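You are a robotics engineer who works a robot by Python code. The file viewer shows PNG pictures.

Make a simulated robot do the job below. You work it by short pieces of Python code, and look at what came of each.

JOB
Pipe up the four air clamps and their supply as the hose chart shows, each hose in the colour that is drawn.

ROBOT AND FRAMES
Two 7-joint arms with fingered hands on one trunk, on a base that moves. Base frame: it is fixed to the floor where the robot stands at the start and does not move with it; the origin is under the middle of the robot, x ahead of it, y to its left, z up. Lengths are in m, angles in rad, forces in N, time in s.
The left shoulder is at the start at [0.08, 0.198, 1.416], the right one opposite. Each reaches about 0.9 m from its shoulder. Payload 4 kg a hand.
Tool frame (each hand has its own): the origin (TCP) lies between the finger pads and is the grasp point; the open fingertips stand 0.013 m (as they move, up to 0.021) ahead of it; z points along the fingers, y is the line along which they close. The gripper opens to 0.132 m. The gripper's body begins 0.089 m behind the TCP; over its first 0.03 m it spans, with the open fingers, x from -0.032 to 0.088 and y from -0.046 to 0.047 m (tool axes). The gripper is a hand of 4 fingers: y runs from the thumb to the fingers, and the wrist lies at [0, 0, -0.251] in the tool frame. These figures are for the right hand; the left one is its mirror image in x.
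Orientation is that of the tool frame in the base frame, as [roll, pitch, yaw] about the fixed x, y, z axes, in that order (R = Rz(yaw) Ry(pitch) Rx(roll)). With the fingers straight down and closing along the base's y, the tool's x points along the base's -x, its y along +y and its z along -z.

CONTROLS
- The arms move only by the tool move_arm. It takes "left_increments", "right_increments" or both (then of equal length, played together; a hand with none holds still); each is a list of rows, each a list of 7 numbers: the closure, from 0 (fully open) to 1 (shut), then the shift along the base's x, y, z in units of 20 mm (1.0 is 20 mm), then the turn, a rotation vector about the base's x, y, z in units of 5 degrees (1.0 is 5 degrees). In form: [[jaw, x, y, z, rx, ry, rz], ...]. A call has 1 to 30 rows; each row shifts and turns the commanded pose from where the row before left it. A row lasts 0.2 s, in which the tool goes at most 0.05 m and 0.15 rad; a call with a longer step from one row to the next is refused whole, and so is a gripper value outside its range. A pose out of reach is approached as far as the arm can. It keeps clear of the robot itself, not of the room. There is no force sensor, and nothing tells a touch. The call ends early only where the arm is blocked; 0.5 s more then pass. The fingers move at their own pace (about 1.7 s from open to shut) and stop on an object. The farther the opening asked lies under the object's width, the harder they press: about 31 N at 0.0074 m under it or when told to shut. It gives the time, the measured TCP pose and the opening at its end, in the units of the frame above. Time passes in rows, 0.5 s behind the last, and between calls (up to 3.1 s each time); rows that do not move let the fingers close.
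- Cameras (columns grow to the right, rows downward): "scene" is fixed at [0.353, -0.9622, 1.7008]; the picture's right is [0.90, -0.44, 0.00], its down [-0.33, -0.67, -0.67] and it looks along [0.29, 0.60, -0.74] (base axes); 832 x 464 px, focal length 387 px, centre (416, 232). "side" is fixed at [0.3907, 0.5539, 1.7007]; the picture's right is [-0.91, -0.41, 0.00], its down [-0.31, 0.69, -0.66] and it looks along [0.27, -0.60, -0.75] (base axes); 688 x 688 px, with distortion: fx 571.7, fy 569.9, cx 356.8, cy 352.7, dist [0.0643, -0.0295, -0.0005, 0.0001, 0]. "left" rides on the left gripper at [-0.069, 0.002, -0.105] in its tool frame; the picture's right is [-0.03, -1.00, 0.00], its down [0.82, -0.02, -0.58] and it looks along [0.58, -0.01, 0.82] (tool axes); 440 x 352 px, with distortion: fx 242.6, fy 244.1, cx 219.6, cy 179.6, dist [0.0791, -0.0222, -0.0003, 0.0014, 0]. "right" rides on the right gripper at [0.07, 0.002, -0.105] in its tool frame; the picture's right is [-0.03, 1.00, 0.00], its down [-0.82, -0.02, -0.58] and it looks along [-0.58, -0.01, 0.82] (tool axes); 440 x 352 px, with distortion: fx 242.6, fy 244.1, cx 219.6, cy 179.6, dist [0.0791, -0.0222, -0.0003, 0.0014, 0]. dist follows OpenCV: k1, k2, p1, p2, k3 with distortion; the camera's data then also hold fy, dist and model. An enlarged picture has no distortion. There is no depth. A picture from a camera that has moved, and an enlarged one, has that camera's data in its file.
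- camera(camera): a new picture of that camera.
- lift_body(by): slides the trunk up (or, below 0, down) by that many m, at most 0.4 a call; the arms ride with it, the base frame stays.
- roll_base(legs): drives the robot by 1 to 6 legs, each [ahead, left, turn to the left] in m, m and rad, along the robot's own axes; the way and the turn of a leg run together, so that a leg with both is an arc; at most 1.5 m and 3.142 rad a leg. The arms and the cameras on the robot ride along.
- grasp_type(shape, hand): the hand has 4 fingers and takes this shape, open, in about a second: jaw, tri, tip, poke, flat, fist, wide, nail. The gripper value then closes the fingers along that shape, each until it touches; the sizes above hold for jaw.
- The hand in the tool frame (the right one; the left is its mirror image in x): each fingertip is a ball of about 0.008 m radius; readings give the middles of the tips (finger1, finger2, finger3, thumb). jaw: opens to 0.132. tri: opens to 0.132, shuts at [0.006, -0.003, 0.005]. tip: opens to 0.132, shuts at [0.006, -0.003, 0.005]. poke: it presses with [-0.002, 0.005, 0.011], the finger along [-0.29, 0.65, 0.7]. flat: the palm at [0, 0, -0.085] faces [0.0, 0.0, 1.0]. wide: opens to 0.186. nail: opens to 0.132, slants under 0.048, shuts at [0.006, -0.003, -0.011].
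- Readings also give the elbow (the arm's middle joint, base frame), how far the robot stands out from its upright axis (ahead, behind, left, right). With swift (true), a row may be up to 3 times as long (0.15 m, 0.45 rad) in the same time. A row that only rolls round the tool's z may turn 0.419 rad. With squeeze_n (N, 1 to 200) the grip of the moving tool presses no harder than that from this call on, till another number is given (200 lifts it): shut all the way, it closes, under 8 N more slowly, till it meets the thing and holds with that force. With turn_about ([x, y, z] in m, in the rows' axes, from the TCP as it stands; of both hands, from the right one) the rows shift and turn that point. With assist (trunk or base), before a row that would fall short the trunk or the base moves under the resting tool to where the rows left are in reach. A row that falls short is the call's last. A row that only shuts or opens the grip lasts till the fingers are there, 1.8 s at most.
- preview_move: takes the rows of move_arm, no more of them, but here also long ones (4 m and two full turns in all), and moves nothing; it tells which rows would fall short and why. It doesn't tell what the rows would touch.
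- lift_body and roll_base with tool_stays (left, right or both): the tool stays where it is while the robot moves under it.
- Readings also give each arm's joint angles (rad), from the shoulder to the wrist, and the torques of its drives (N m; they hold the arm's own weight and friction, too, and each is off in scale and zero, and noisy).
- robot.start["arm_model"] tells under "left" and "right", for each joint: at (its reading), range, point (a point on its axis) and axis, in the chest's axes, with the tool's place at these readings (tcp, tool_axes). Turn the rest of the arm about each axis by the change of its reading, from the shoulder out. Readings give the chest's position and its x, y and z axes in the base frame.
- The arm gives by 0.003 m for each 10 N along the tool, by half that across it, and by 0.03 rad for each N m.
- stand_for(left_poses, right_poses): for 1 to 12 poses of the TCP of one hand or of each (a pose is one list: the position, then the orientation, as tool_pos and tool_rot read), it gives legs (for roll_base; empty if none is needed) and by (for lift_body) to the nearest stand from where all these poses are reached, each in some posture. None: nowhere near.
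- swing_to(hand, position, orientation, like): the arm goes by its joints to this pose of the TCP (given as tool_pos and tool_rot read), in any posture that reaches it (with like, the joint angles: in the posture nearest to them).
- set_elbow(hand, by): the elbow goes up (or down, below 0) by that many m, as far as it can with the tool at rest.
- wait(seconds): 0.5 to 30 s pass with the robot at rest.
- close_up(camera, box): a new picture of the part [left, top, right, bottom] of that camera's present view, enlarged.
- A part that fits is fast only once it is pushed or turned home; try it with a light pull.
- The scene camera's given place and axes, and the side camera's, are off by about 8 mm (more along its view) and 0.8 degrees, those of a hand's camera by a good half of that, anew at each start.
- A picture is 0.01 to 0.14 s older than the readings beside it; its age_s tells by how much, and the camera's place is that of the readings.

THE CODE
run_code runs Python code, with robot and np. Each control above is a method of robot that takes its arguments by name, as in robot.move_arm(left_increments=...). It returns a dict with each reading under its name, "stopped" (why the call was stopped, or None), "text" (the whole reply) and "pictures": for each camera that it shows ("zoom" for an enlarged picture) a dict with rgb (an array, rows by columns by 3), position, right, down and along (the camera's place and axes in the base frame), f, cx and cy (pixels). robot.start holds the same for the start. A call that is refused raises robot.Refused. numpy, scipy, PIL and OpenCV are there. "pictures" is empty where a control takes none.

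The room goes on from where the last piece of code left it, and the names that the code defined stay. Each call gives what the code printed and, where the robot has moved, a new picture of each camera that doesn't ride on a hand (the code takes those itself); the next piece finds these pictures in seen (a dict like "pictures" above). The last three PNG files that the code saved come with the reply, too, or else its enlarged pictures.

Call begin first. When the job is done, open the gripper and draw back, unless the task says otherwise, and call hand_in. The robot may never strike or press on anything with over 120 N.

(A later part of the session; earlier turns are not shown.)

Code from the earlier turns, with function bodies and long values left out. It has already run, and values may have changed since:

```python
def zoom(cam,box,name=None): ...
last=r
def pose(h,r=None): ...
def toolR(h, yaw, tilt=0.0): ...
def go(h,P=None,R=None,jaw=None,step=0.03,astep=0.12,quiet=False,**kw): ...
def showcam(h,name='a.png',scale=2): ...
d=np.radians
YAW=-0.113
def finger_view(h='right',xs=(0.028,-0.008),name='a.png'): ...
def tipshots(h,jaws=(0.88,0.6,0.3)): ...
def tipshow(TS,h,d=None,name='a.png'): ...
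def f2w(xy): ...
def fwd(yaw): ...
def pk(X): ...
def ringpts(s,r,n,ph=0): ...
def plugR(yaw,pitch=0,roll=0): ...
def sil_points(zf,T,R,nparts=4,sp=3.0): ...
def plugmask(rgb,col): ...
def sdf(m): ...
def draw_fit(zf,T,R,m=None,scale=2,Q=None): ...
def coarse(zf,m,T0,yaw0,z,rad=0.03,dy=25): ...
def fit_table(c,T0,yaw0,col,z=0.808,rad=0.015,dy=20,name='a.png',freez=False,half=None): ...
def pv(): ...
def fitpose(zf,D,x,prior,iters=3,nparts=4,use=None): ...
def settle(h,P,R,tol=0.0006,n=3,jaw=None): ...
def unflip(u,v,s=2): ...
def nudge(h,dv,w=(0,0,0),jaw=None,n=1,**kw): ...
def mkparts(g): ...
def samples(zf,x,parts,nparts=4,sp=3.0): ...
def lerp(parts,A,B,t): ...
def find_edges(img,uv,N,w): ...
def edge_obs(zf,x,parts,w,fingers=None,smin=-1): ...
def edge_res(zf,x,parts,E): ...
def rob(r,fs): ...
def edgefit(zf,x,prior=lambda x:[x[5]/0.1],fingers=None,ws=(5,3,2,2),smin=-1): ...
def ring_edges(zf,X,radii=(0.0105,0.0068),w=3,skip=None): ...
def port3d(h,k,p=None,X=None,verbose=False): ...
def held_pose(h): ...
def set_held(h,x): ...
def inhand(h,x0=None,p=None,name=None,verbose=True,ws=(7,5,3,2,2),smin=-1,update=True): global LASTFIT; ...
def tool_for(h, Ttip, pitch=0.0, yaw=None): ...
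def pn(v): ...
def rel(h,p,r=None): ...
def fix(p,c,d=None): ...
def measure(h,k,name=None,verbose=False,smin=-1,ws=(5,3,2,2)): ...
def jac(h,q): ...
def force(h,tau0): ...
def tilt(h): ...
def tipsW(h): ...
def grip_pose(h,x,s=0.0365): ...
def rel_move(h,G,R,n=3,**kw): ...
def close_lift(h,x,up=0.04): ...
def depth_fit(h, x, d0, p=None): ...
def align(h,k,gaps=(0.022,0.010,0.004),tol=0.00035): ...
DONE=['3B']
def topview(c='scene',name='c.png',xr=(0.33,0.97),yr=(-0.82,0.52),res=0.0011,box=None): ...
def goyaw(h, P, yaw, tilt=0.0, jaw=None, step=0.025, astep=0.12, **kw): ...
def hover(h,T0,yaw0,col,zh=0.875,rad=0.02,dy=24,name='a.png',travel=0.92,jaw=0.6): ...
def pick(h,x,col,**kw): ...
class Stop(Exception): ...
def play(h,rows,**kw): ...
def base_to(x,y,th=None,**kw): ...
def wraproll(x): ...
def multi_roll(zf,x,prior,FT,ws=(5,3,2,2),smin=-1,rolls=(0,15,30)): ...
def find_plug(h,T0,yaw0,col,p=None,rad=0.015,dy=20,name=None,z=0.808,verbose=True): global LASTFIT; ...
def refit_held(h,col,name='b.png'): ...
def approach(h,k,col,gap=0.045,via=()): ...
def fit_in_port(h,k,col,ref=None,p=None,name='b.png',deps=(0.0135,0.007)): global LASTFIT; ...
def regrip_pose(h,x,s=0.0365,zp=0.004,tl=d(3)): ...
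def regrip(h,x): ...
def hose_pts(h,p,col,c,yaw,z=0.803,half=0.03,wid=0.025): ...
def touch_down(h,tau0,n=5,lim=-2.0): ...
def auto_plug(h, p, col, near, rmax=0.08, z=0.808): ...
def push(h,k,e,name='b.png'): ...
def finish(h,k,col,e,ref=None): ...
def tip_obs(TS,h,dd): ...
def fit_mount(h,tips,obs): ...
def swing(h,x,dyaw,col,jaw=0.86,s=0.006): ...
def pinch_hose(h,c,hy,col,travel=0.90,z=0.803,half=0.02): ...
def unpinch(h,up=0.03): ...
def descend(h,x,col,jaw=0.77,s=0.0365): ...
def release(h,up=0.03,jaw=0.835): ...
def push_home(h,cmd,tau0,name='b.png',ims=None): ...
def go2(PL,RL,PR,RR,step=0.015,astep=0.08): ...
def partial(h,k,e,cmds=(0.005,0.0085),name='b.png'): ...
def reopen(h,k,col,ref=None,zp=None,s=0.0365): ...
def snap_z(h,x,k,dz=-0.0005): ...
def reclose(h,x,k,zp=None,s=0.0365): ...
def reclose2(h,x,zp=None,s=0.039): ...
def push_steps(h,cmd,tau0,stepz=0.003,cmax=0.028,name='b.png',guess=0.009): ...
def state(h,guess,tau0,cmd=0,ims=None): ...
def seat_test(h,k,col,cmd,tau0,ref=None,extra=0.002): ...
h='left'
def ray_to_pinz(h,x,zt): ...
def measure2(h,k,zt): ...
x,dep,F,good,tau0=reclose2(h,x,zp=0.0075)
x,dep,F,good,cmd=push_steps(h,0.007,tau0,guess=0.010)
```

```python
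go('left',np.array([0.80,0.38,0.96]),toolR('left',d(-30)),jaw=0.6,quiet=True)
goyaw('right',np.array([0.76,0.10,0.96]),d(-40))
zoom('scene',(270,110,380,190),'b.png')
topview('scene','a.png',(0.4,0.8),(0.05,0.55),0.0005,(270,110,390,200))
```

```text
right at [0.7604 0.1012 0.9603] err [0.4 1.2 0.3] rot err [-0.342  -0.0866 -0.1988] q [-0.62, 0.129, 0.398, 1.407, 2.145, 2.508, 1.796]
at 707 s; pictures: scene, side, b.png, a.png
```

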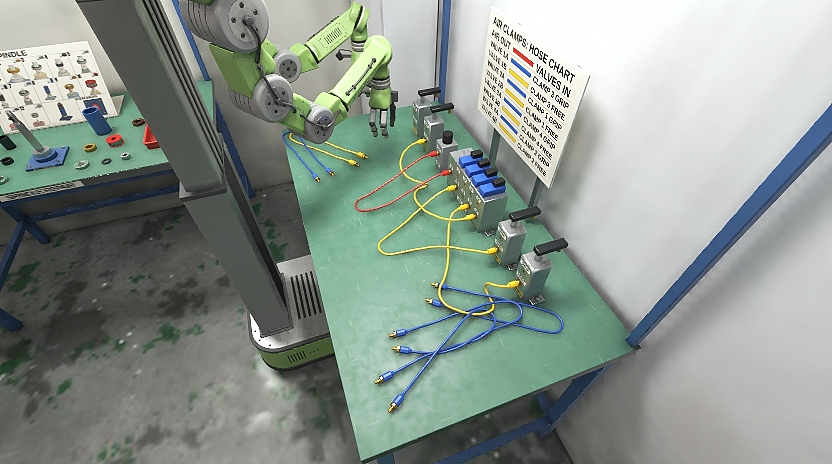

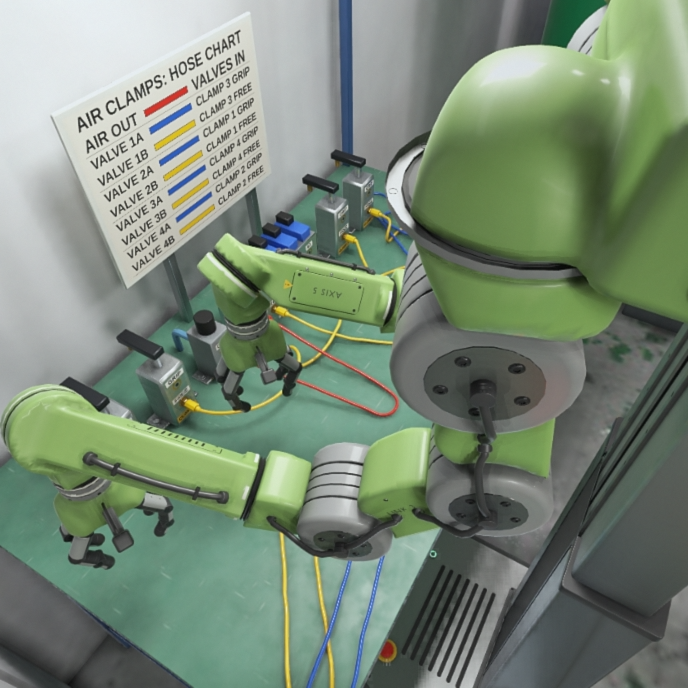

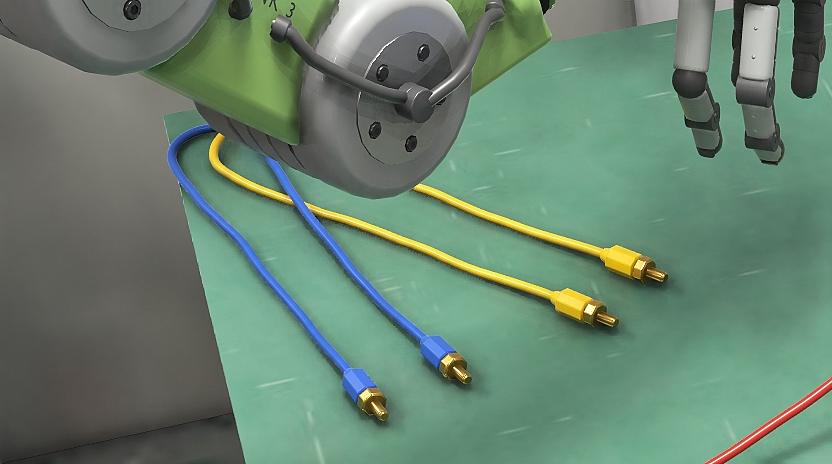

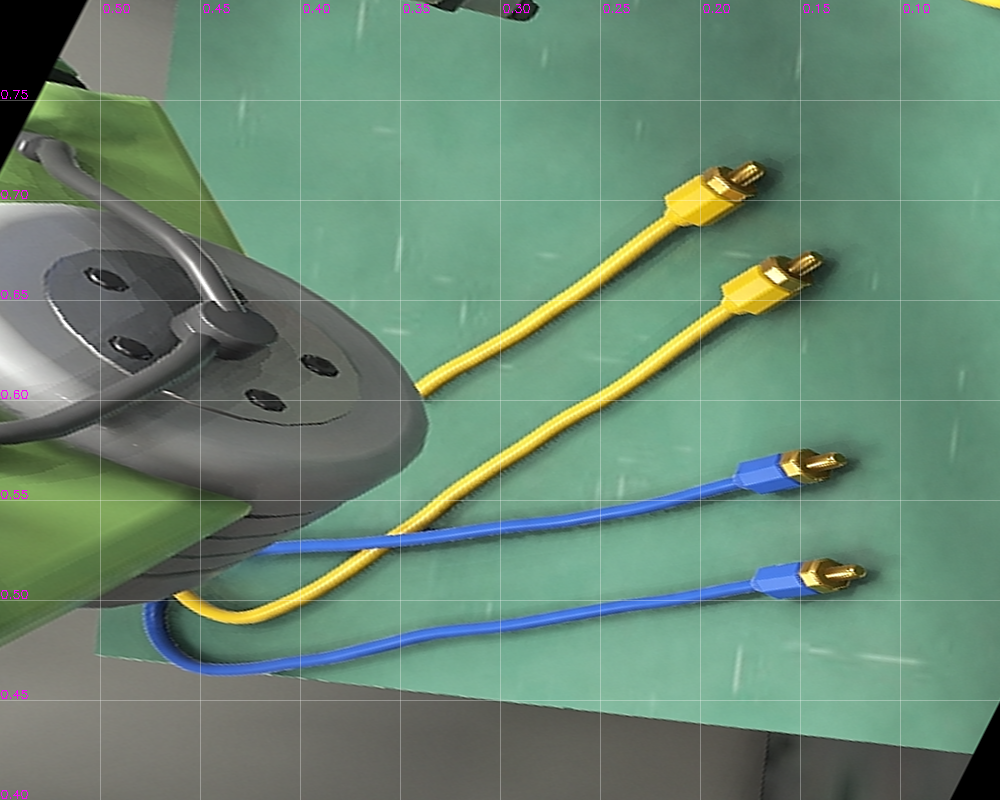

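```python
goyaw('right',np.array([0.76,-0.08,0.96]),d(-30),quiet=True)
base_to(0.27,0.09)
print(pose('left')[0],pose('right')[0],last['robot x, y, heading'])
h='left'
x=hover(h,(0.715,0.167),d(-57),'yellow',travel=0.935)
print(last['left_elbow'])
```

```text
base [0.2723, 0.0895, -0.104] L [0.7497, 0.3765, 0.9633] R [0.7096, -0.0852, 0.9623]
[0.7497 0.3765 0.9633] [ 0.7096 -0.0852  0.9623] [0.2723, 0.0895, -0.104]
left at [0.6848 0.2174 0.9349] err [ 2.4783  0.0798 -0.1   ] rot err [-0.0665 -0.0028  0.1053] q [-0.084, -0.428, 0.726, 1.58, 2.236, 2.395, -0.14]
plug tip [0.7155 0.1638 0.8057] ypr [-57.2  -0.7  29.2] med 0.12 n 206
[0.3798, 0.2744, 1.1174]
at 715 s; pictures: scene, side, a.png, b.png
```

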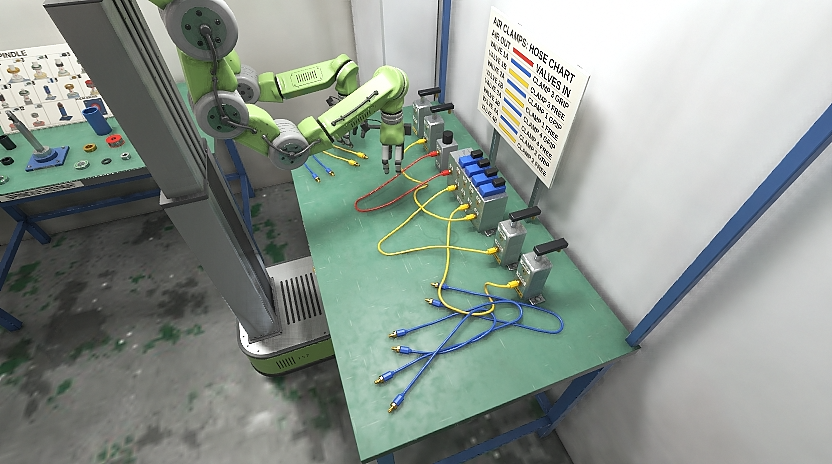

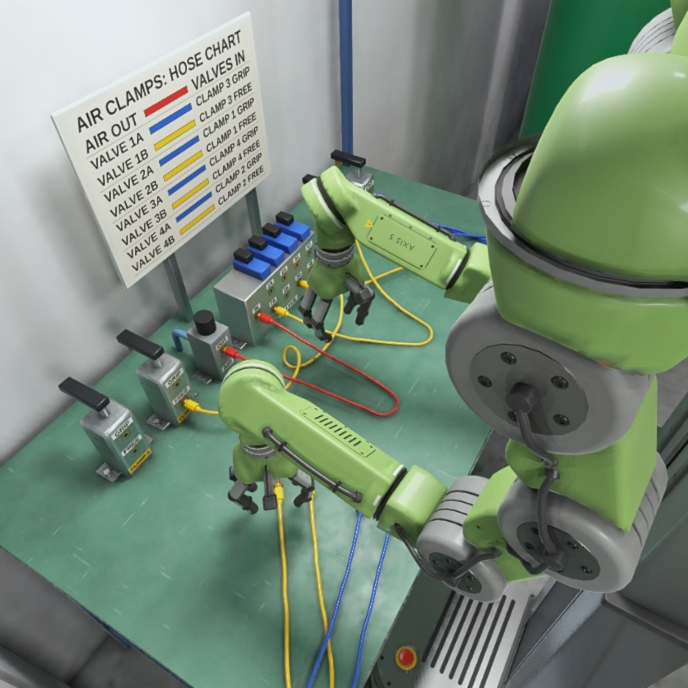

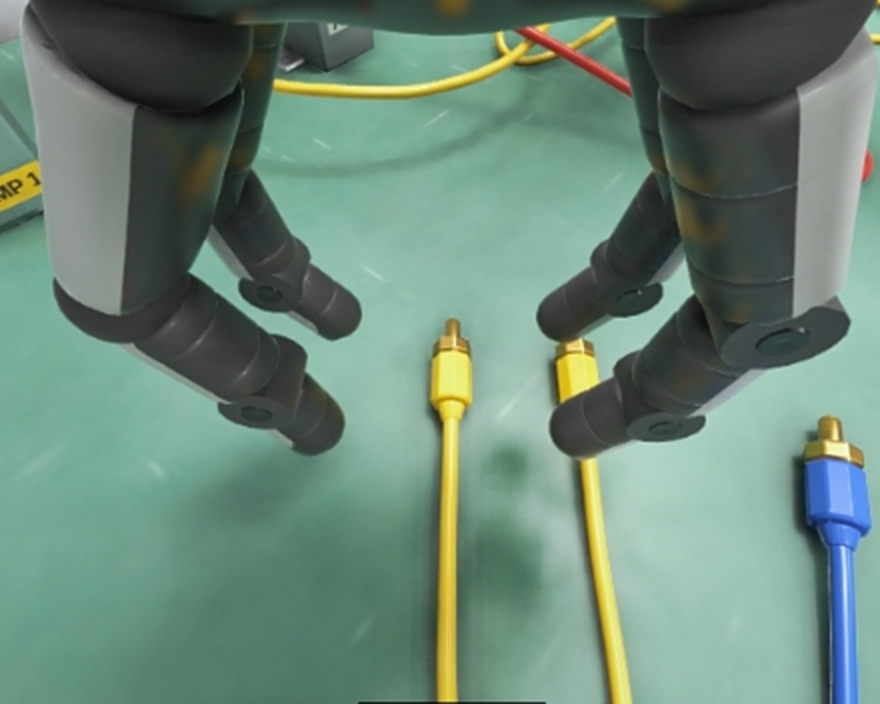

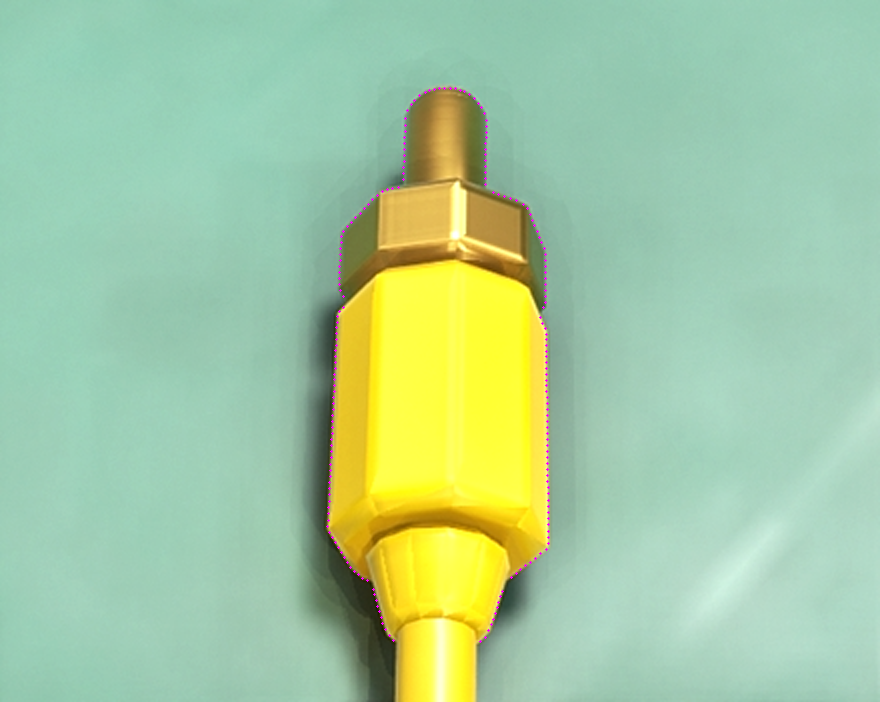

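```python
x=pick(h,x,'yellow',jaw=0.8)
goyaw(h,np.array([0.775,0.345,0.86]),d(-25),step=0.012,astep=0.06)
x=refit_held(h,'yellow');showcam(h)
```

```text
plug tip [0.7181 0.1644 0.8059] ypr [-57.2  -0.9  29.9] med 0.14 n 199
touch [ 1.6  0.1 -6.3] [0.6881 0.2095 0.8148]
plug ypr [-57.   -0.9  29.9] in tool tip [53.4  0.1  8.4] pinch s 35.4 y 0.3 z 8.0 relpitch -0.7 med 0.14 n 212
tips [[-0.0185, 0.0084, 0.0029], [0.0177, 0.0131, 0.0042], [0.0185, -0.0118, 0.0042], [-0.0185, -0.0089, 0.0031]]
plug ypr [-57.9  -1.6  86.4] in tool tip [54.   0.6  7.3] pinch s 36.0 y 0.2 z 6.4 relpitch -1.5 med 0.16 n 126
left at [0.7739 0.3454 0.8609] err [-1.1  0.4  0.9] rot err [-0.0308  0.0143  0.1909] q [0.274, -0.007, 0.41, 1.248, 2.468, 2.025, 0.293]
plug ypr [-25.4  -1.3  86.4] in tool tip [54.1  0.6  7.4] pinch s 36.2 y 0.2 z 6.5 relpitch -1.3 med 0.17 n 125
at 730 s; pictures: scene, side, b.png, a.png
```

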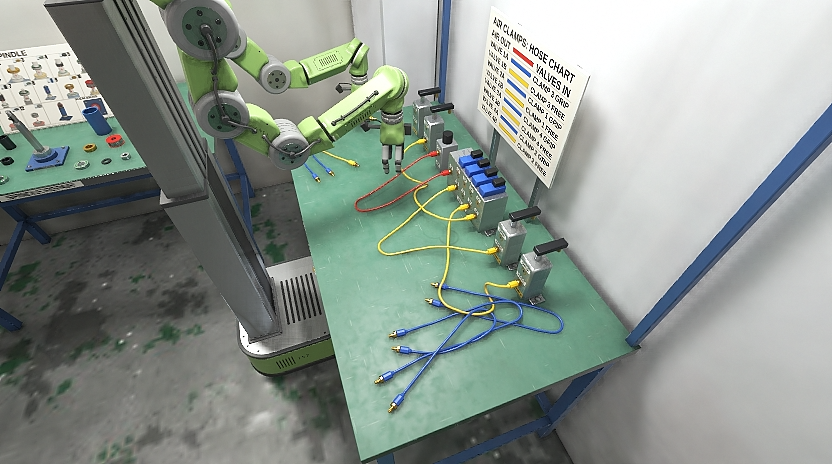

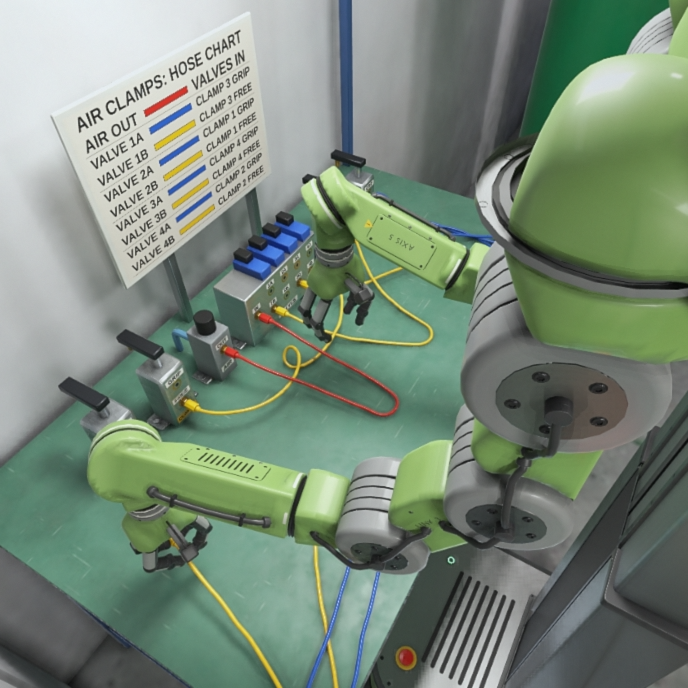

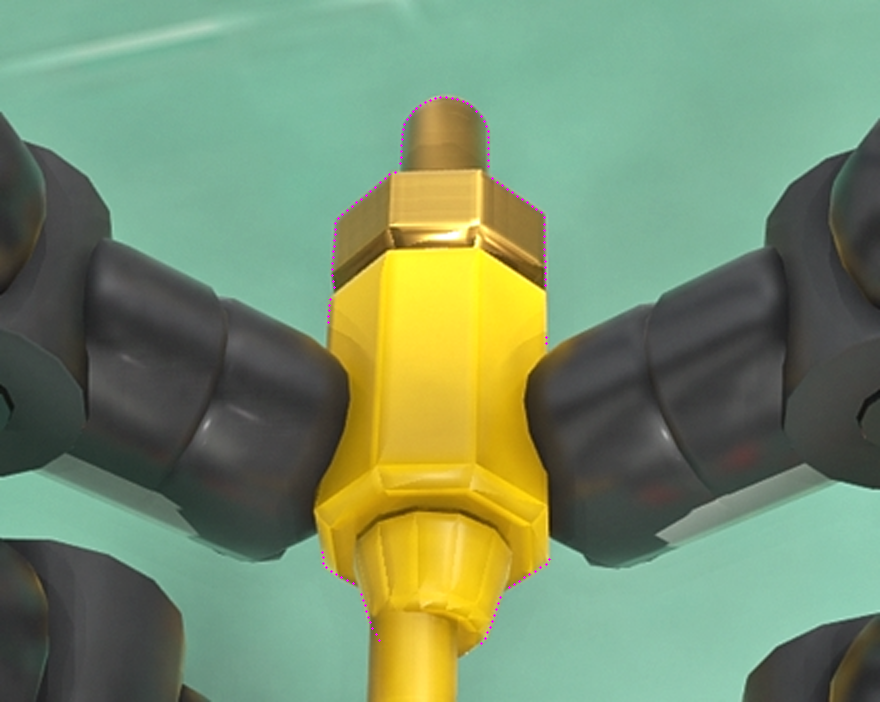

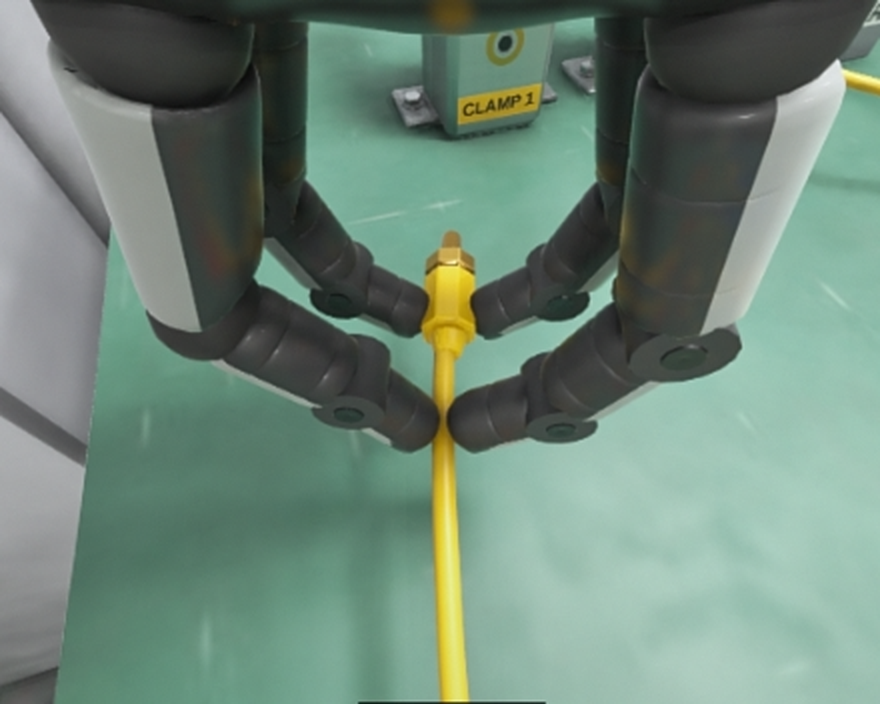

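```python
go('left',np.array([0.785,0.375,0.86]),toolR('left',d(-20)),step=0.012,quiet=True)
h='right'
x=hover(h,(0.672,0.137),d(-57),'yellow',travel=0.93)
print(last['right_elbow'],last['left_elbow'])
```

```text
right at [0.6398 0.1869 0.929 ] err [ 0.4783 -0.4202 -1.    ] rot err [-0.1278 -0.3288  0.1291] q [-0.888, 0.154, 0.258, 1.45, 2.253, 2.36, 2.463]
plug tip [0.6686 0.1346 0.8063] ypr [-58.6  -1.5   0.4] med 0.10 n 205
[0.4188, -0.0309, 1.1204] [0.4862, 0.3009, 1.1292]
at 736 s; pictures: scene, side, a.png, b.png
```

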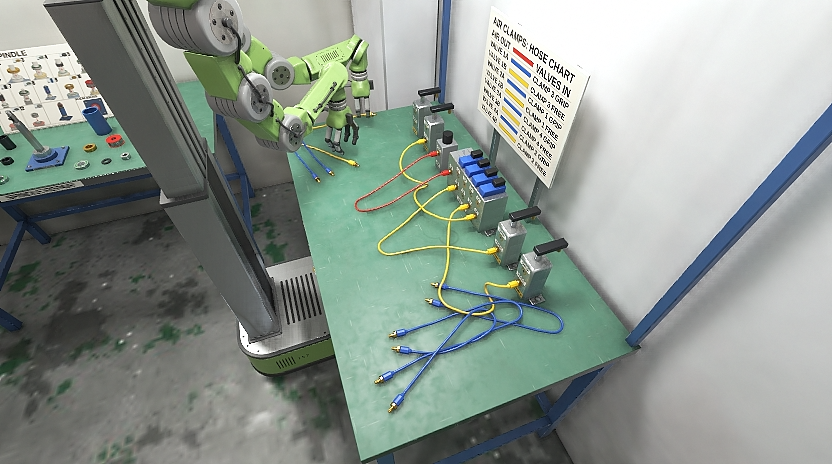

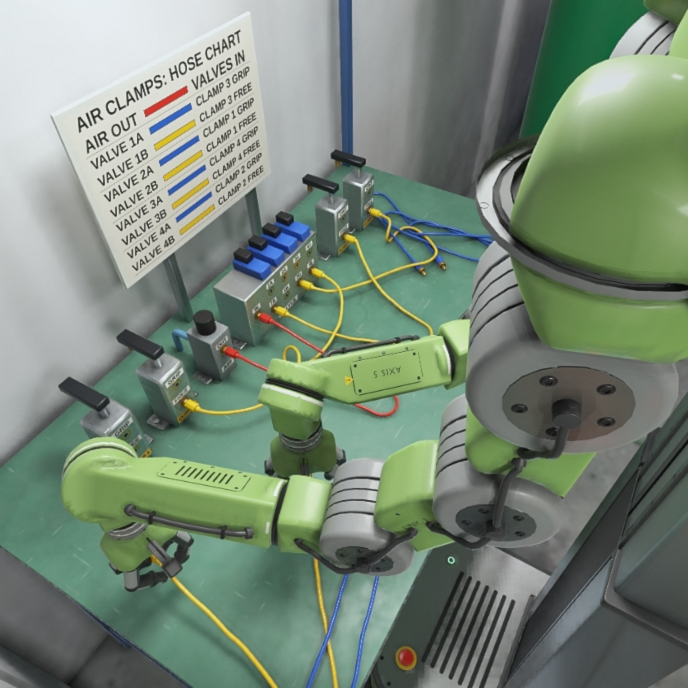

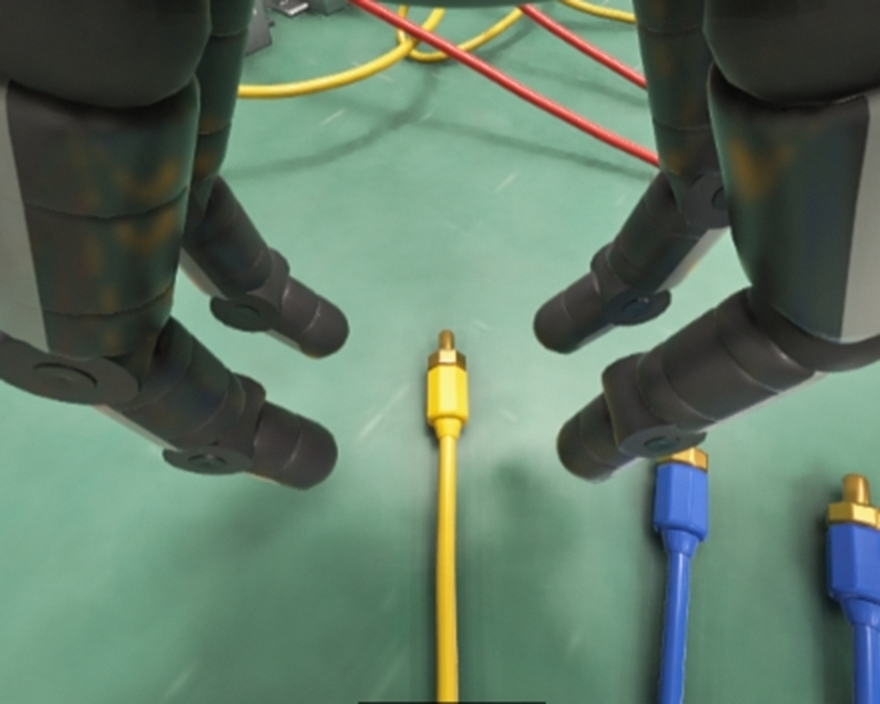

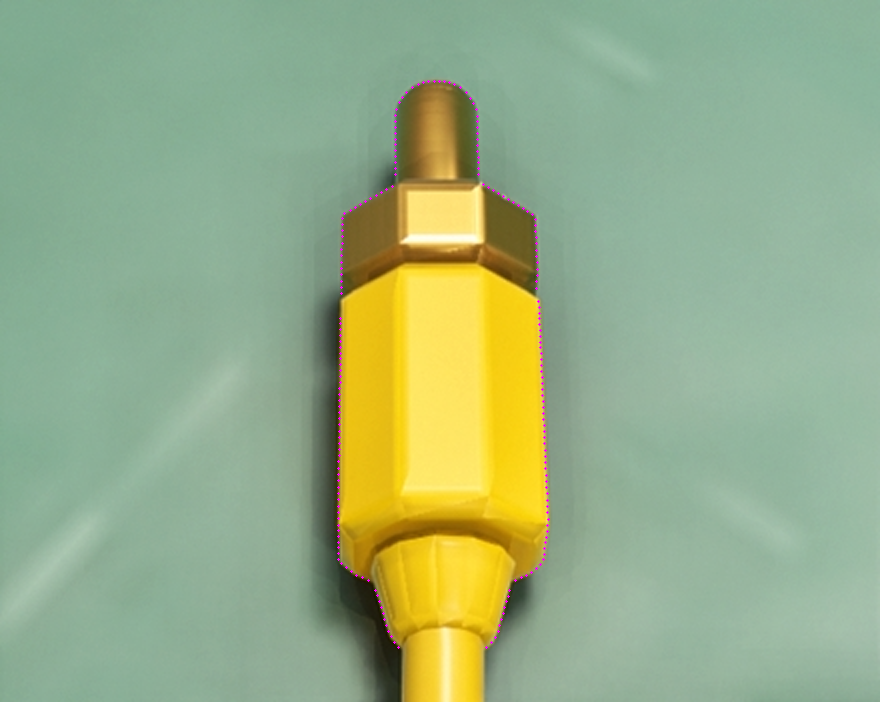

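```python
x=pick(h,x,'yellow')
go2(np.array([0.855,0.35,0.86]),toolR('left',d(-15)),np.array([0.735,0.15,0.86]),toolR('right',d(-45)),step=0.008)
topview('side','a.png',(0.4,0.95),(0.0,0.55),0.0006,None)
```

```text
plug tip [0.6693 0.1337 0.807 ] ypr [-58.6  -1.2   0.5] med 0.13 n 196
touch [-0.2  1.2 -2.9] [0.6421 0.1799 0.8131]
plug ypr [-58.6  -1.3   0.2] in tool tip [-53.8   0.3   7.2] pinch s 35.8 y 0.2 z 6.7 relpitch -0.9 med 0.11 n 210
tips [[0.0183, 0.0056, 0.0011], [-0.0188, 0.0122, 0.0028], [-0.0183, -0.0125, 0.0025], [0.0183, -0.0094, 0.0021]]
plug ypr [-57.8  -2.4   2.3] in tool tip [-54.5  -0.2   7.4] pinch s 36.6 y -0.5 z 6.0 relpitch -2.1 med 0.13 n 132
[0.8574 0.3512 0.8587] [0.7352 0.15   0.8599]
at 750 s; pictures: scene, side, b.png, a.png
```

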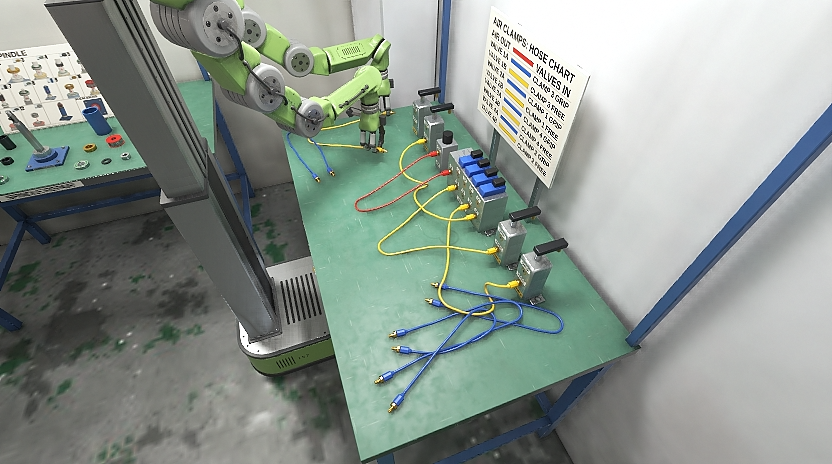

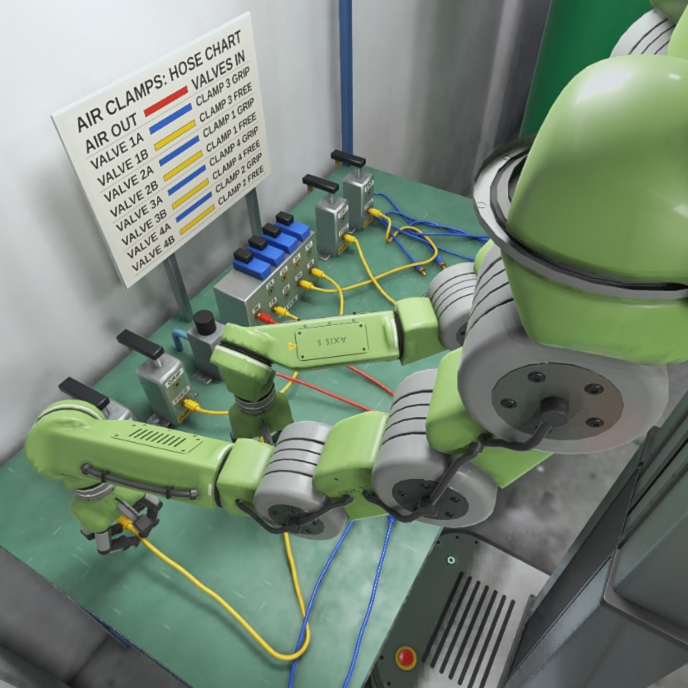

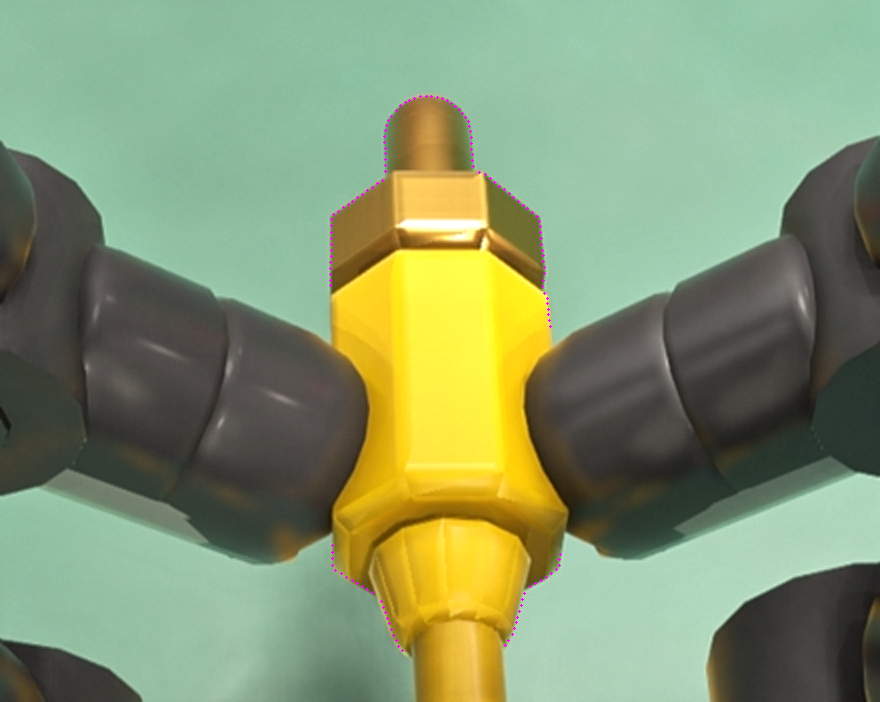

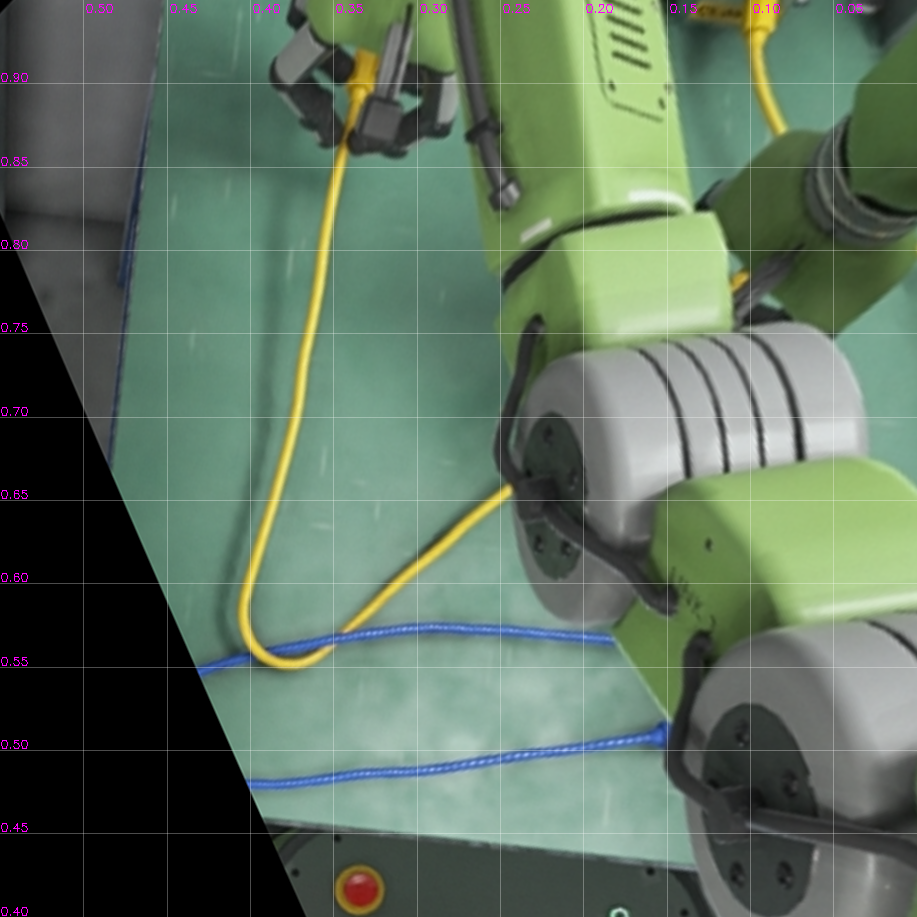

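```python
go2(np.array([0.82,0.31,0.89]),toolR('left',d(-25)),np.array([0.715,0.08,0.89]),toolR('right',d(-50)),step=0.008)
go2(np.array([0.82,0.21,0.90]),toolR('left',d(-25)),np.array([0.70,-0.03,0.895]),toolR('right',d(-50)),step=0.008)
zoom('scene',(270,110,400,215),'b.png')
topview('side','a.png',(0.4,0.95),(-0.1,0.5),0.0006,None)
```

```text
[0.8203 0.3081 0.8891] [0.7161 0.0799 0.8891]
[0.8208 0.2125 0.9014] [ 0.6993 -0.029   0.894 ]
at 756 s; pictures: scene, side, b.png, a.png
```

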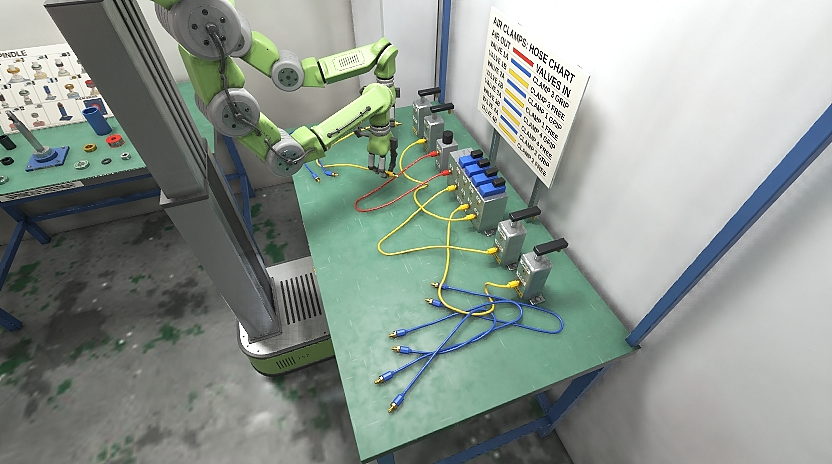

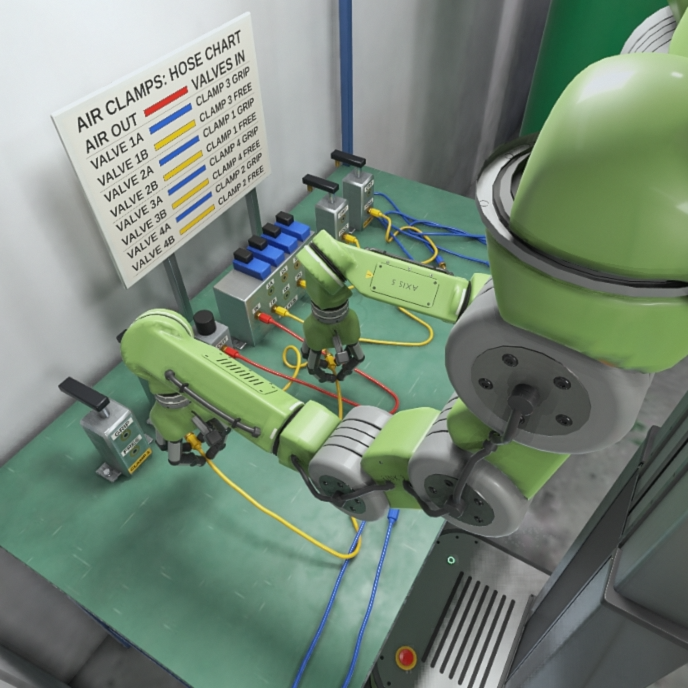

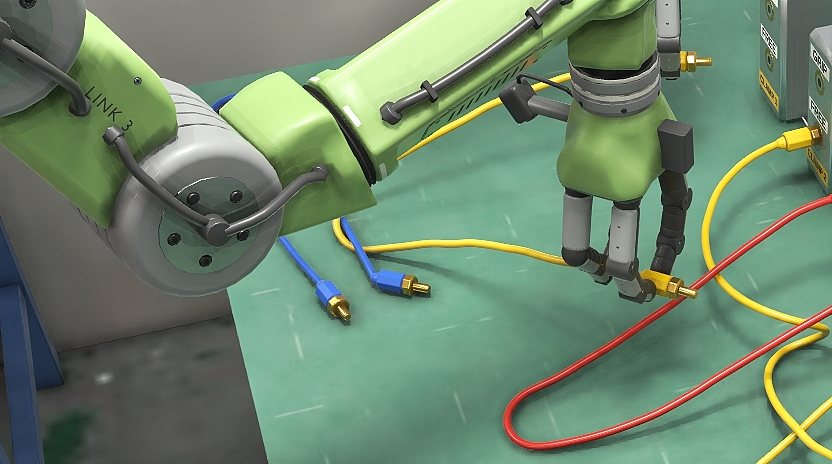

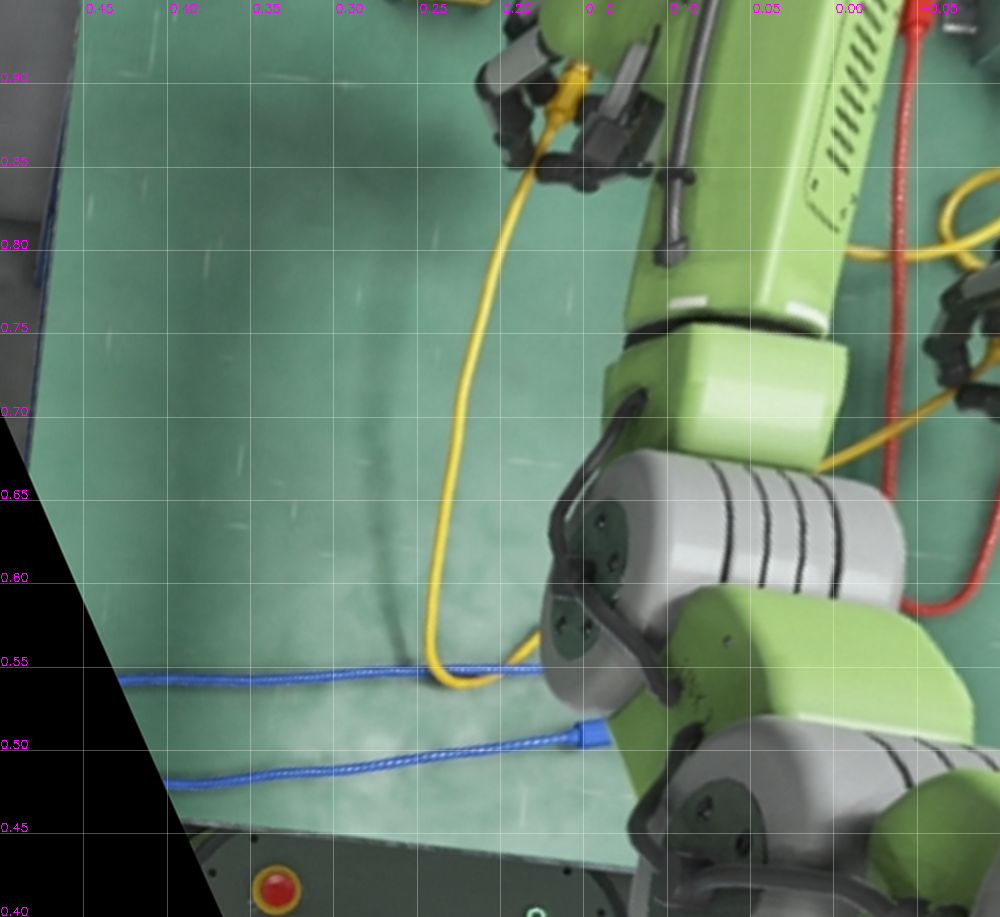

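```python
go2(np.array([0.815,0.07,0.915]),toolR('left',d(-25)),np.array([0.70,-0.17,0.90]),toolR('right',d(-50)),step=0.008)
zoom('scene',(270,110,420,230),'b.png')
topview('side','a.png',(0.4,0.95),(-0.1,0.5),0.0006,None)
```

```text
[0.815  0.0676 0.9154] [ 0.6989 -0.1694  0.8992]
at 760 s; pictures: scene, side, b.png, a.png
```

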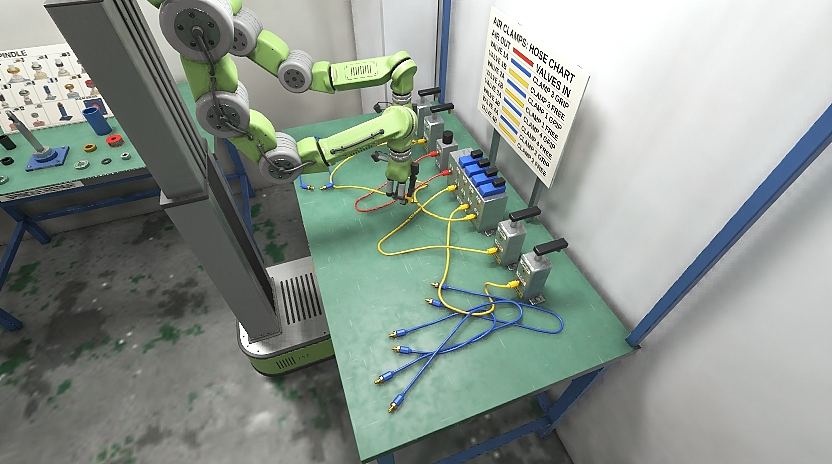

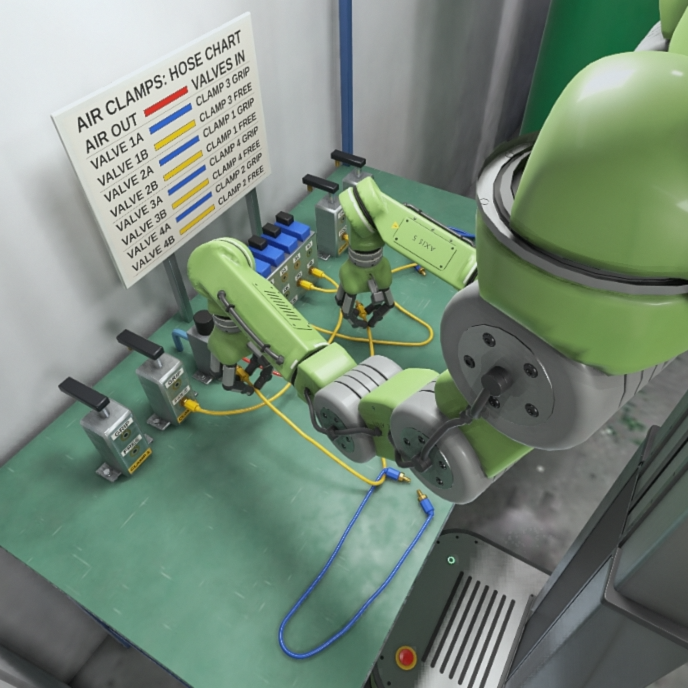

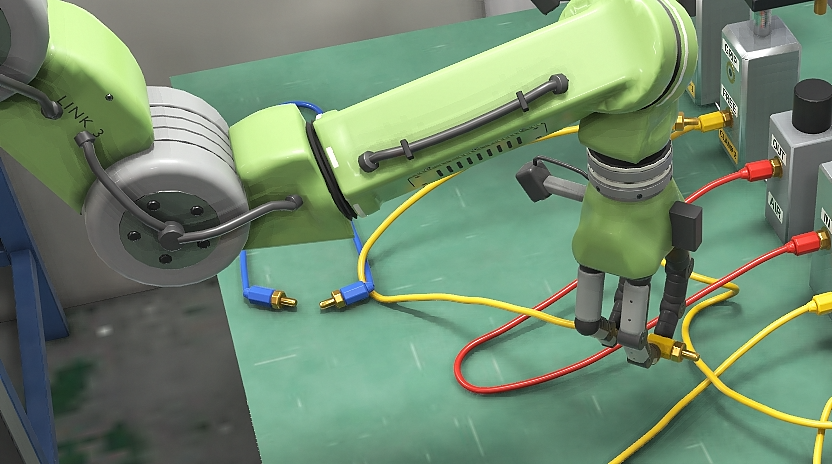

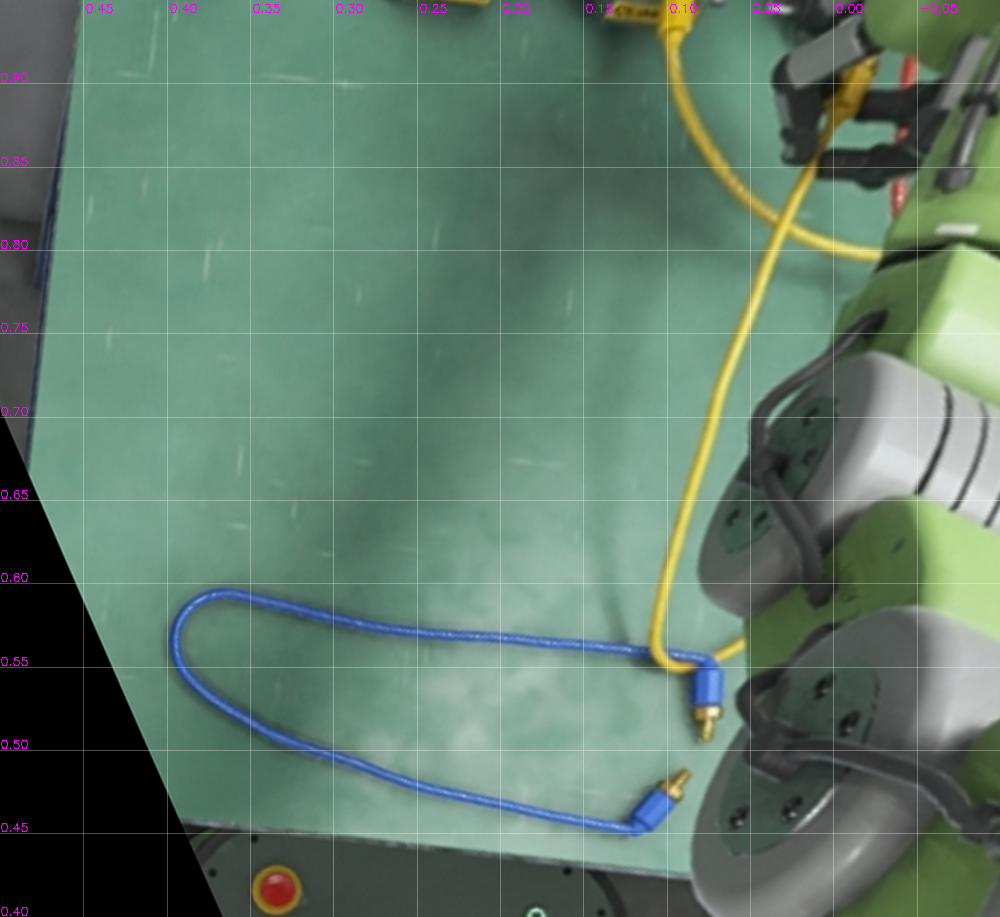

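```python
go2(np.array([0.825,0.15,0.92]),toolR('left',d(-10)),np.array([0.76,-0.19,0.905]),toolR('right',d(-35)),step=0.006)
zoom('scene',(270,110,420,230),'b.png')
topview('side','a.png',(0.4,0.95),(-0.1,0.5),0.0006,None)
```

```text
[0.8236 0.1509 0.9191] [ 0.7603 -0.1906  0.9052]
at 764 s; pictures: scene, side, b.png, a.png
```

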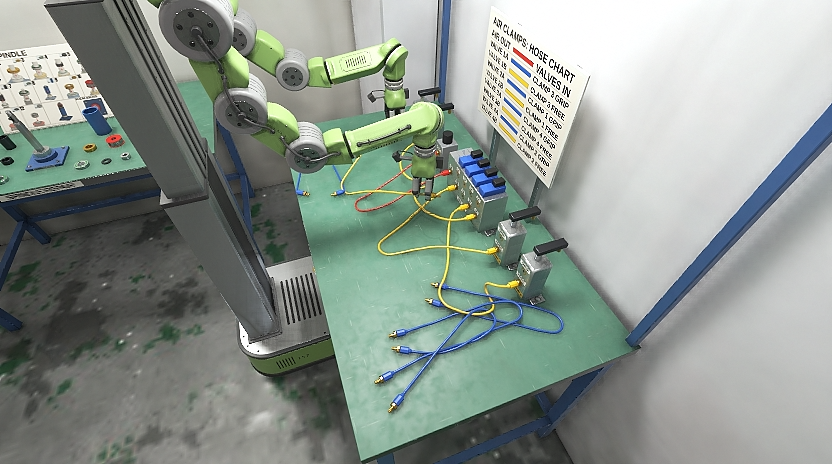

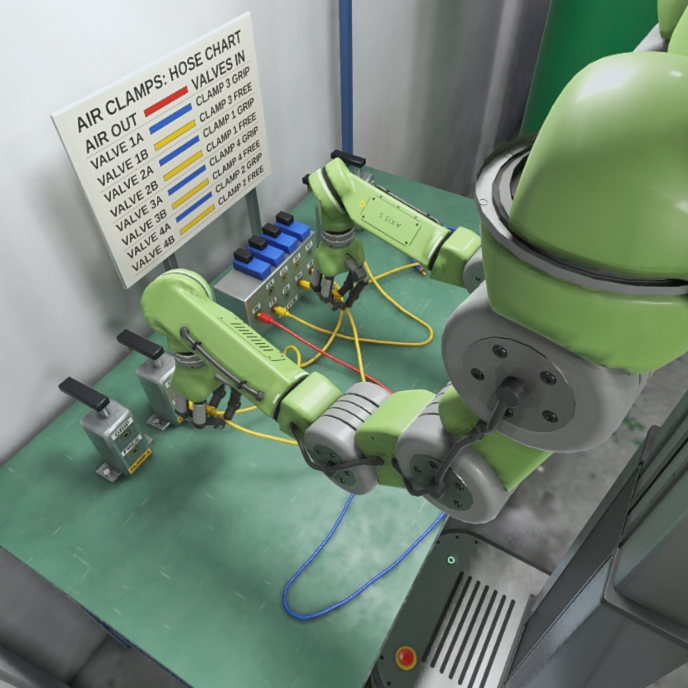

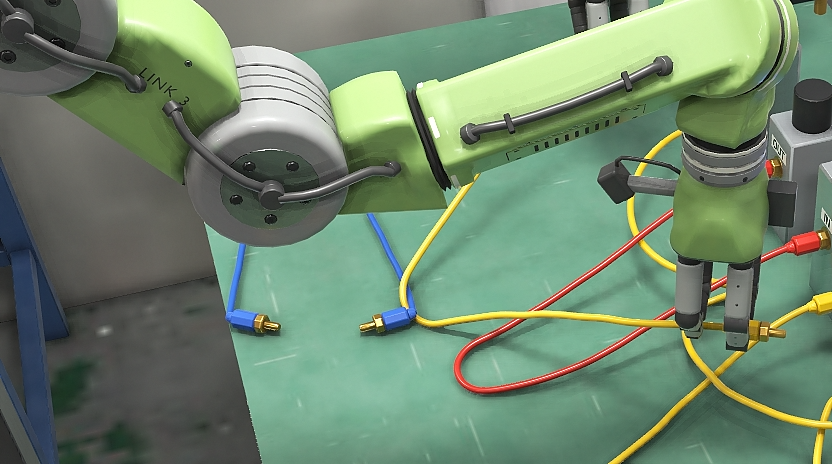

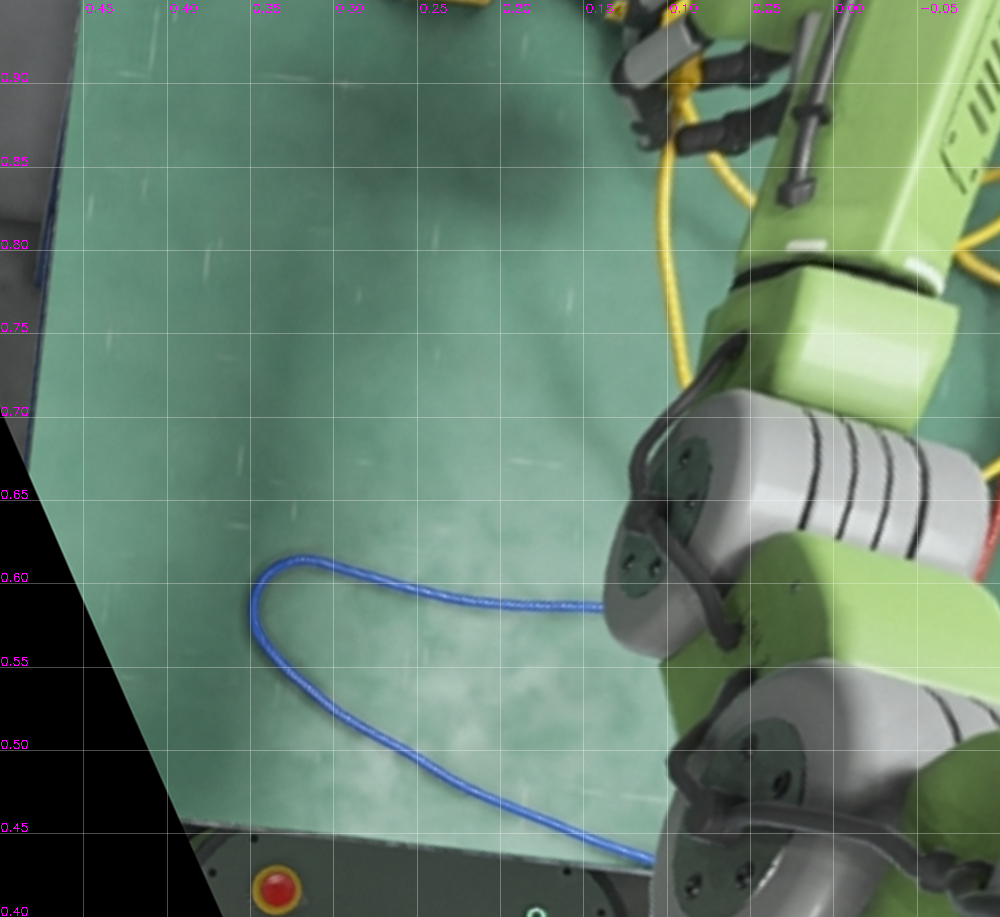

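```python
go2(np.array([0.835,0.243,0.91]),toolR('left',YAW),np.array([0.73,-0.085,0.905]),toolR('right',d(-45)),step=0.006)
zoom('scene',(270,110,420,230),'b.png')
topview('side','a.png',(0.4,0.95),(-0.1,0.5),0.0006,None)
```

```text
[0.8359 0.2422 0.9102] [ 0.7297 -0.0825  0.9053]
at 769 s; pictures: scene, side, b.png, a.png
```

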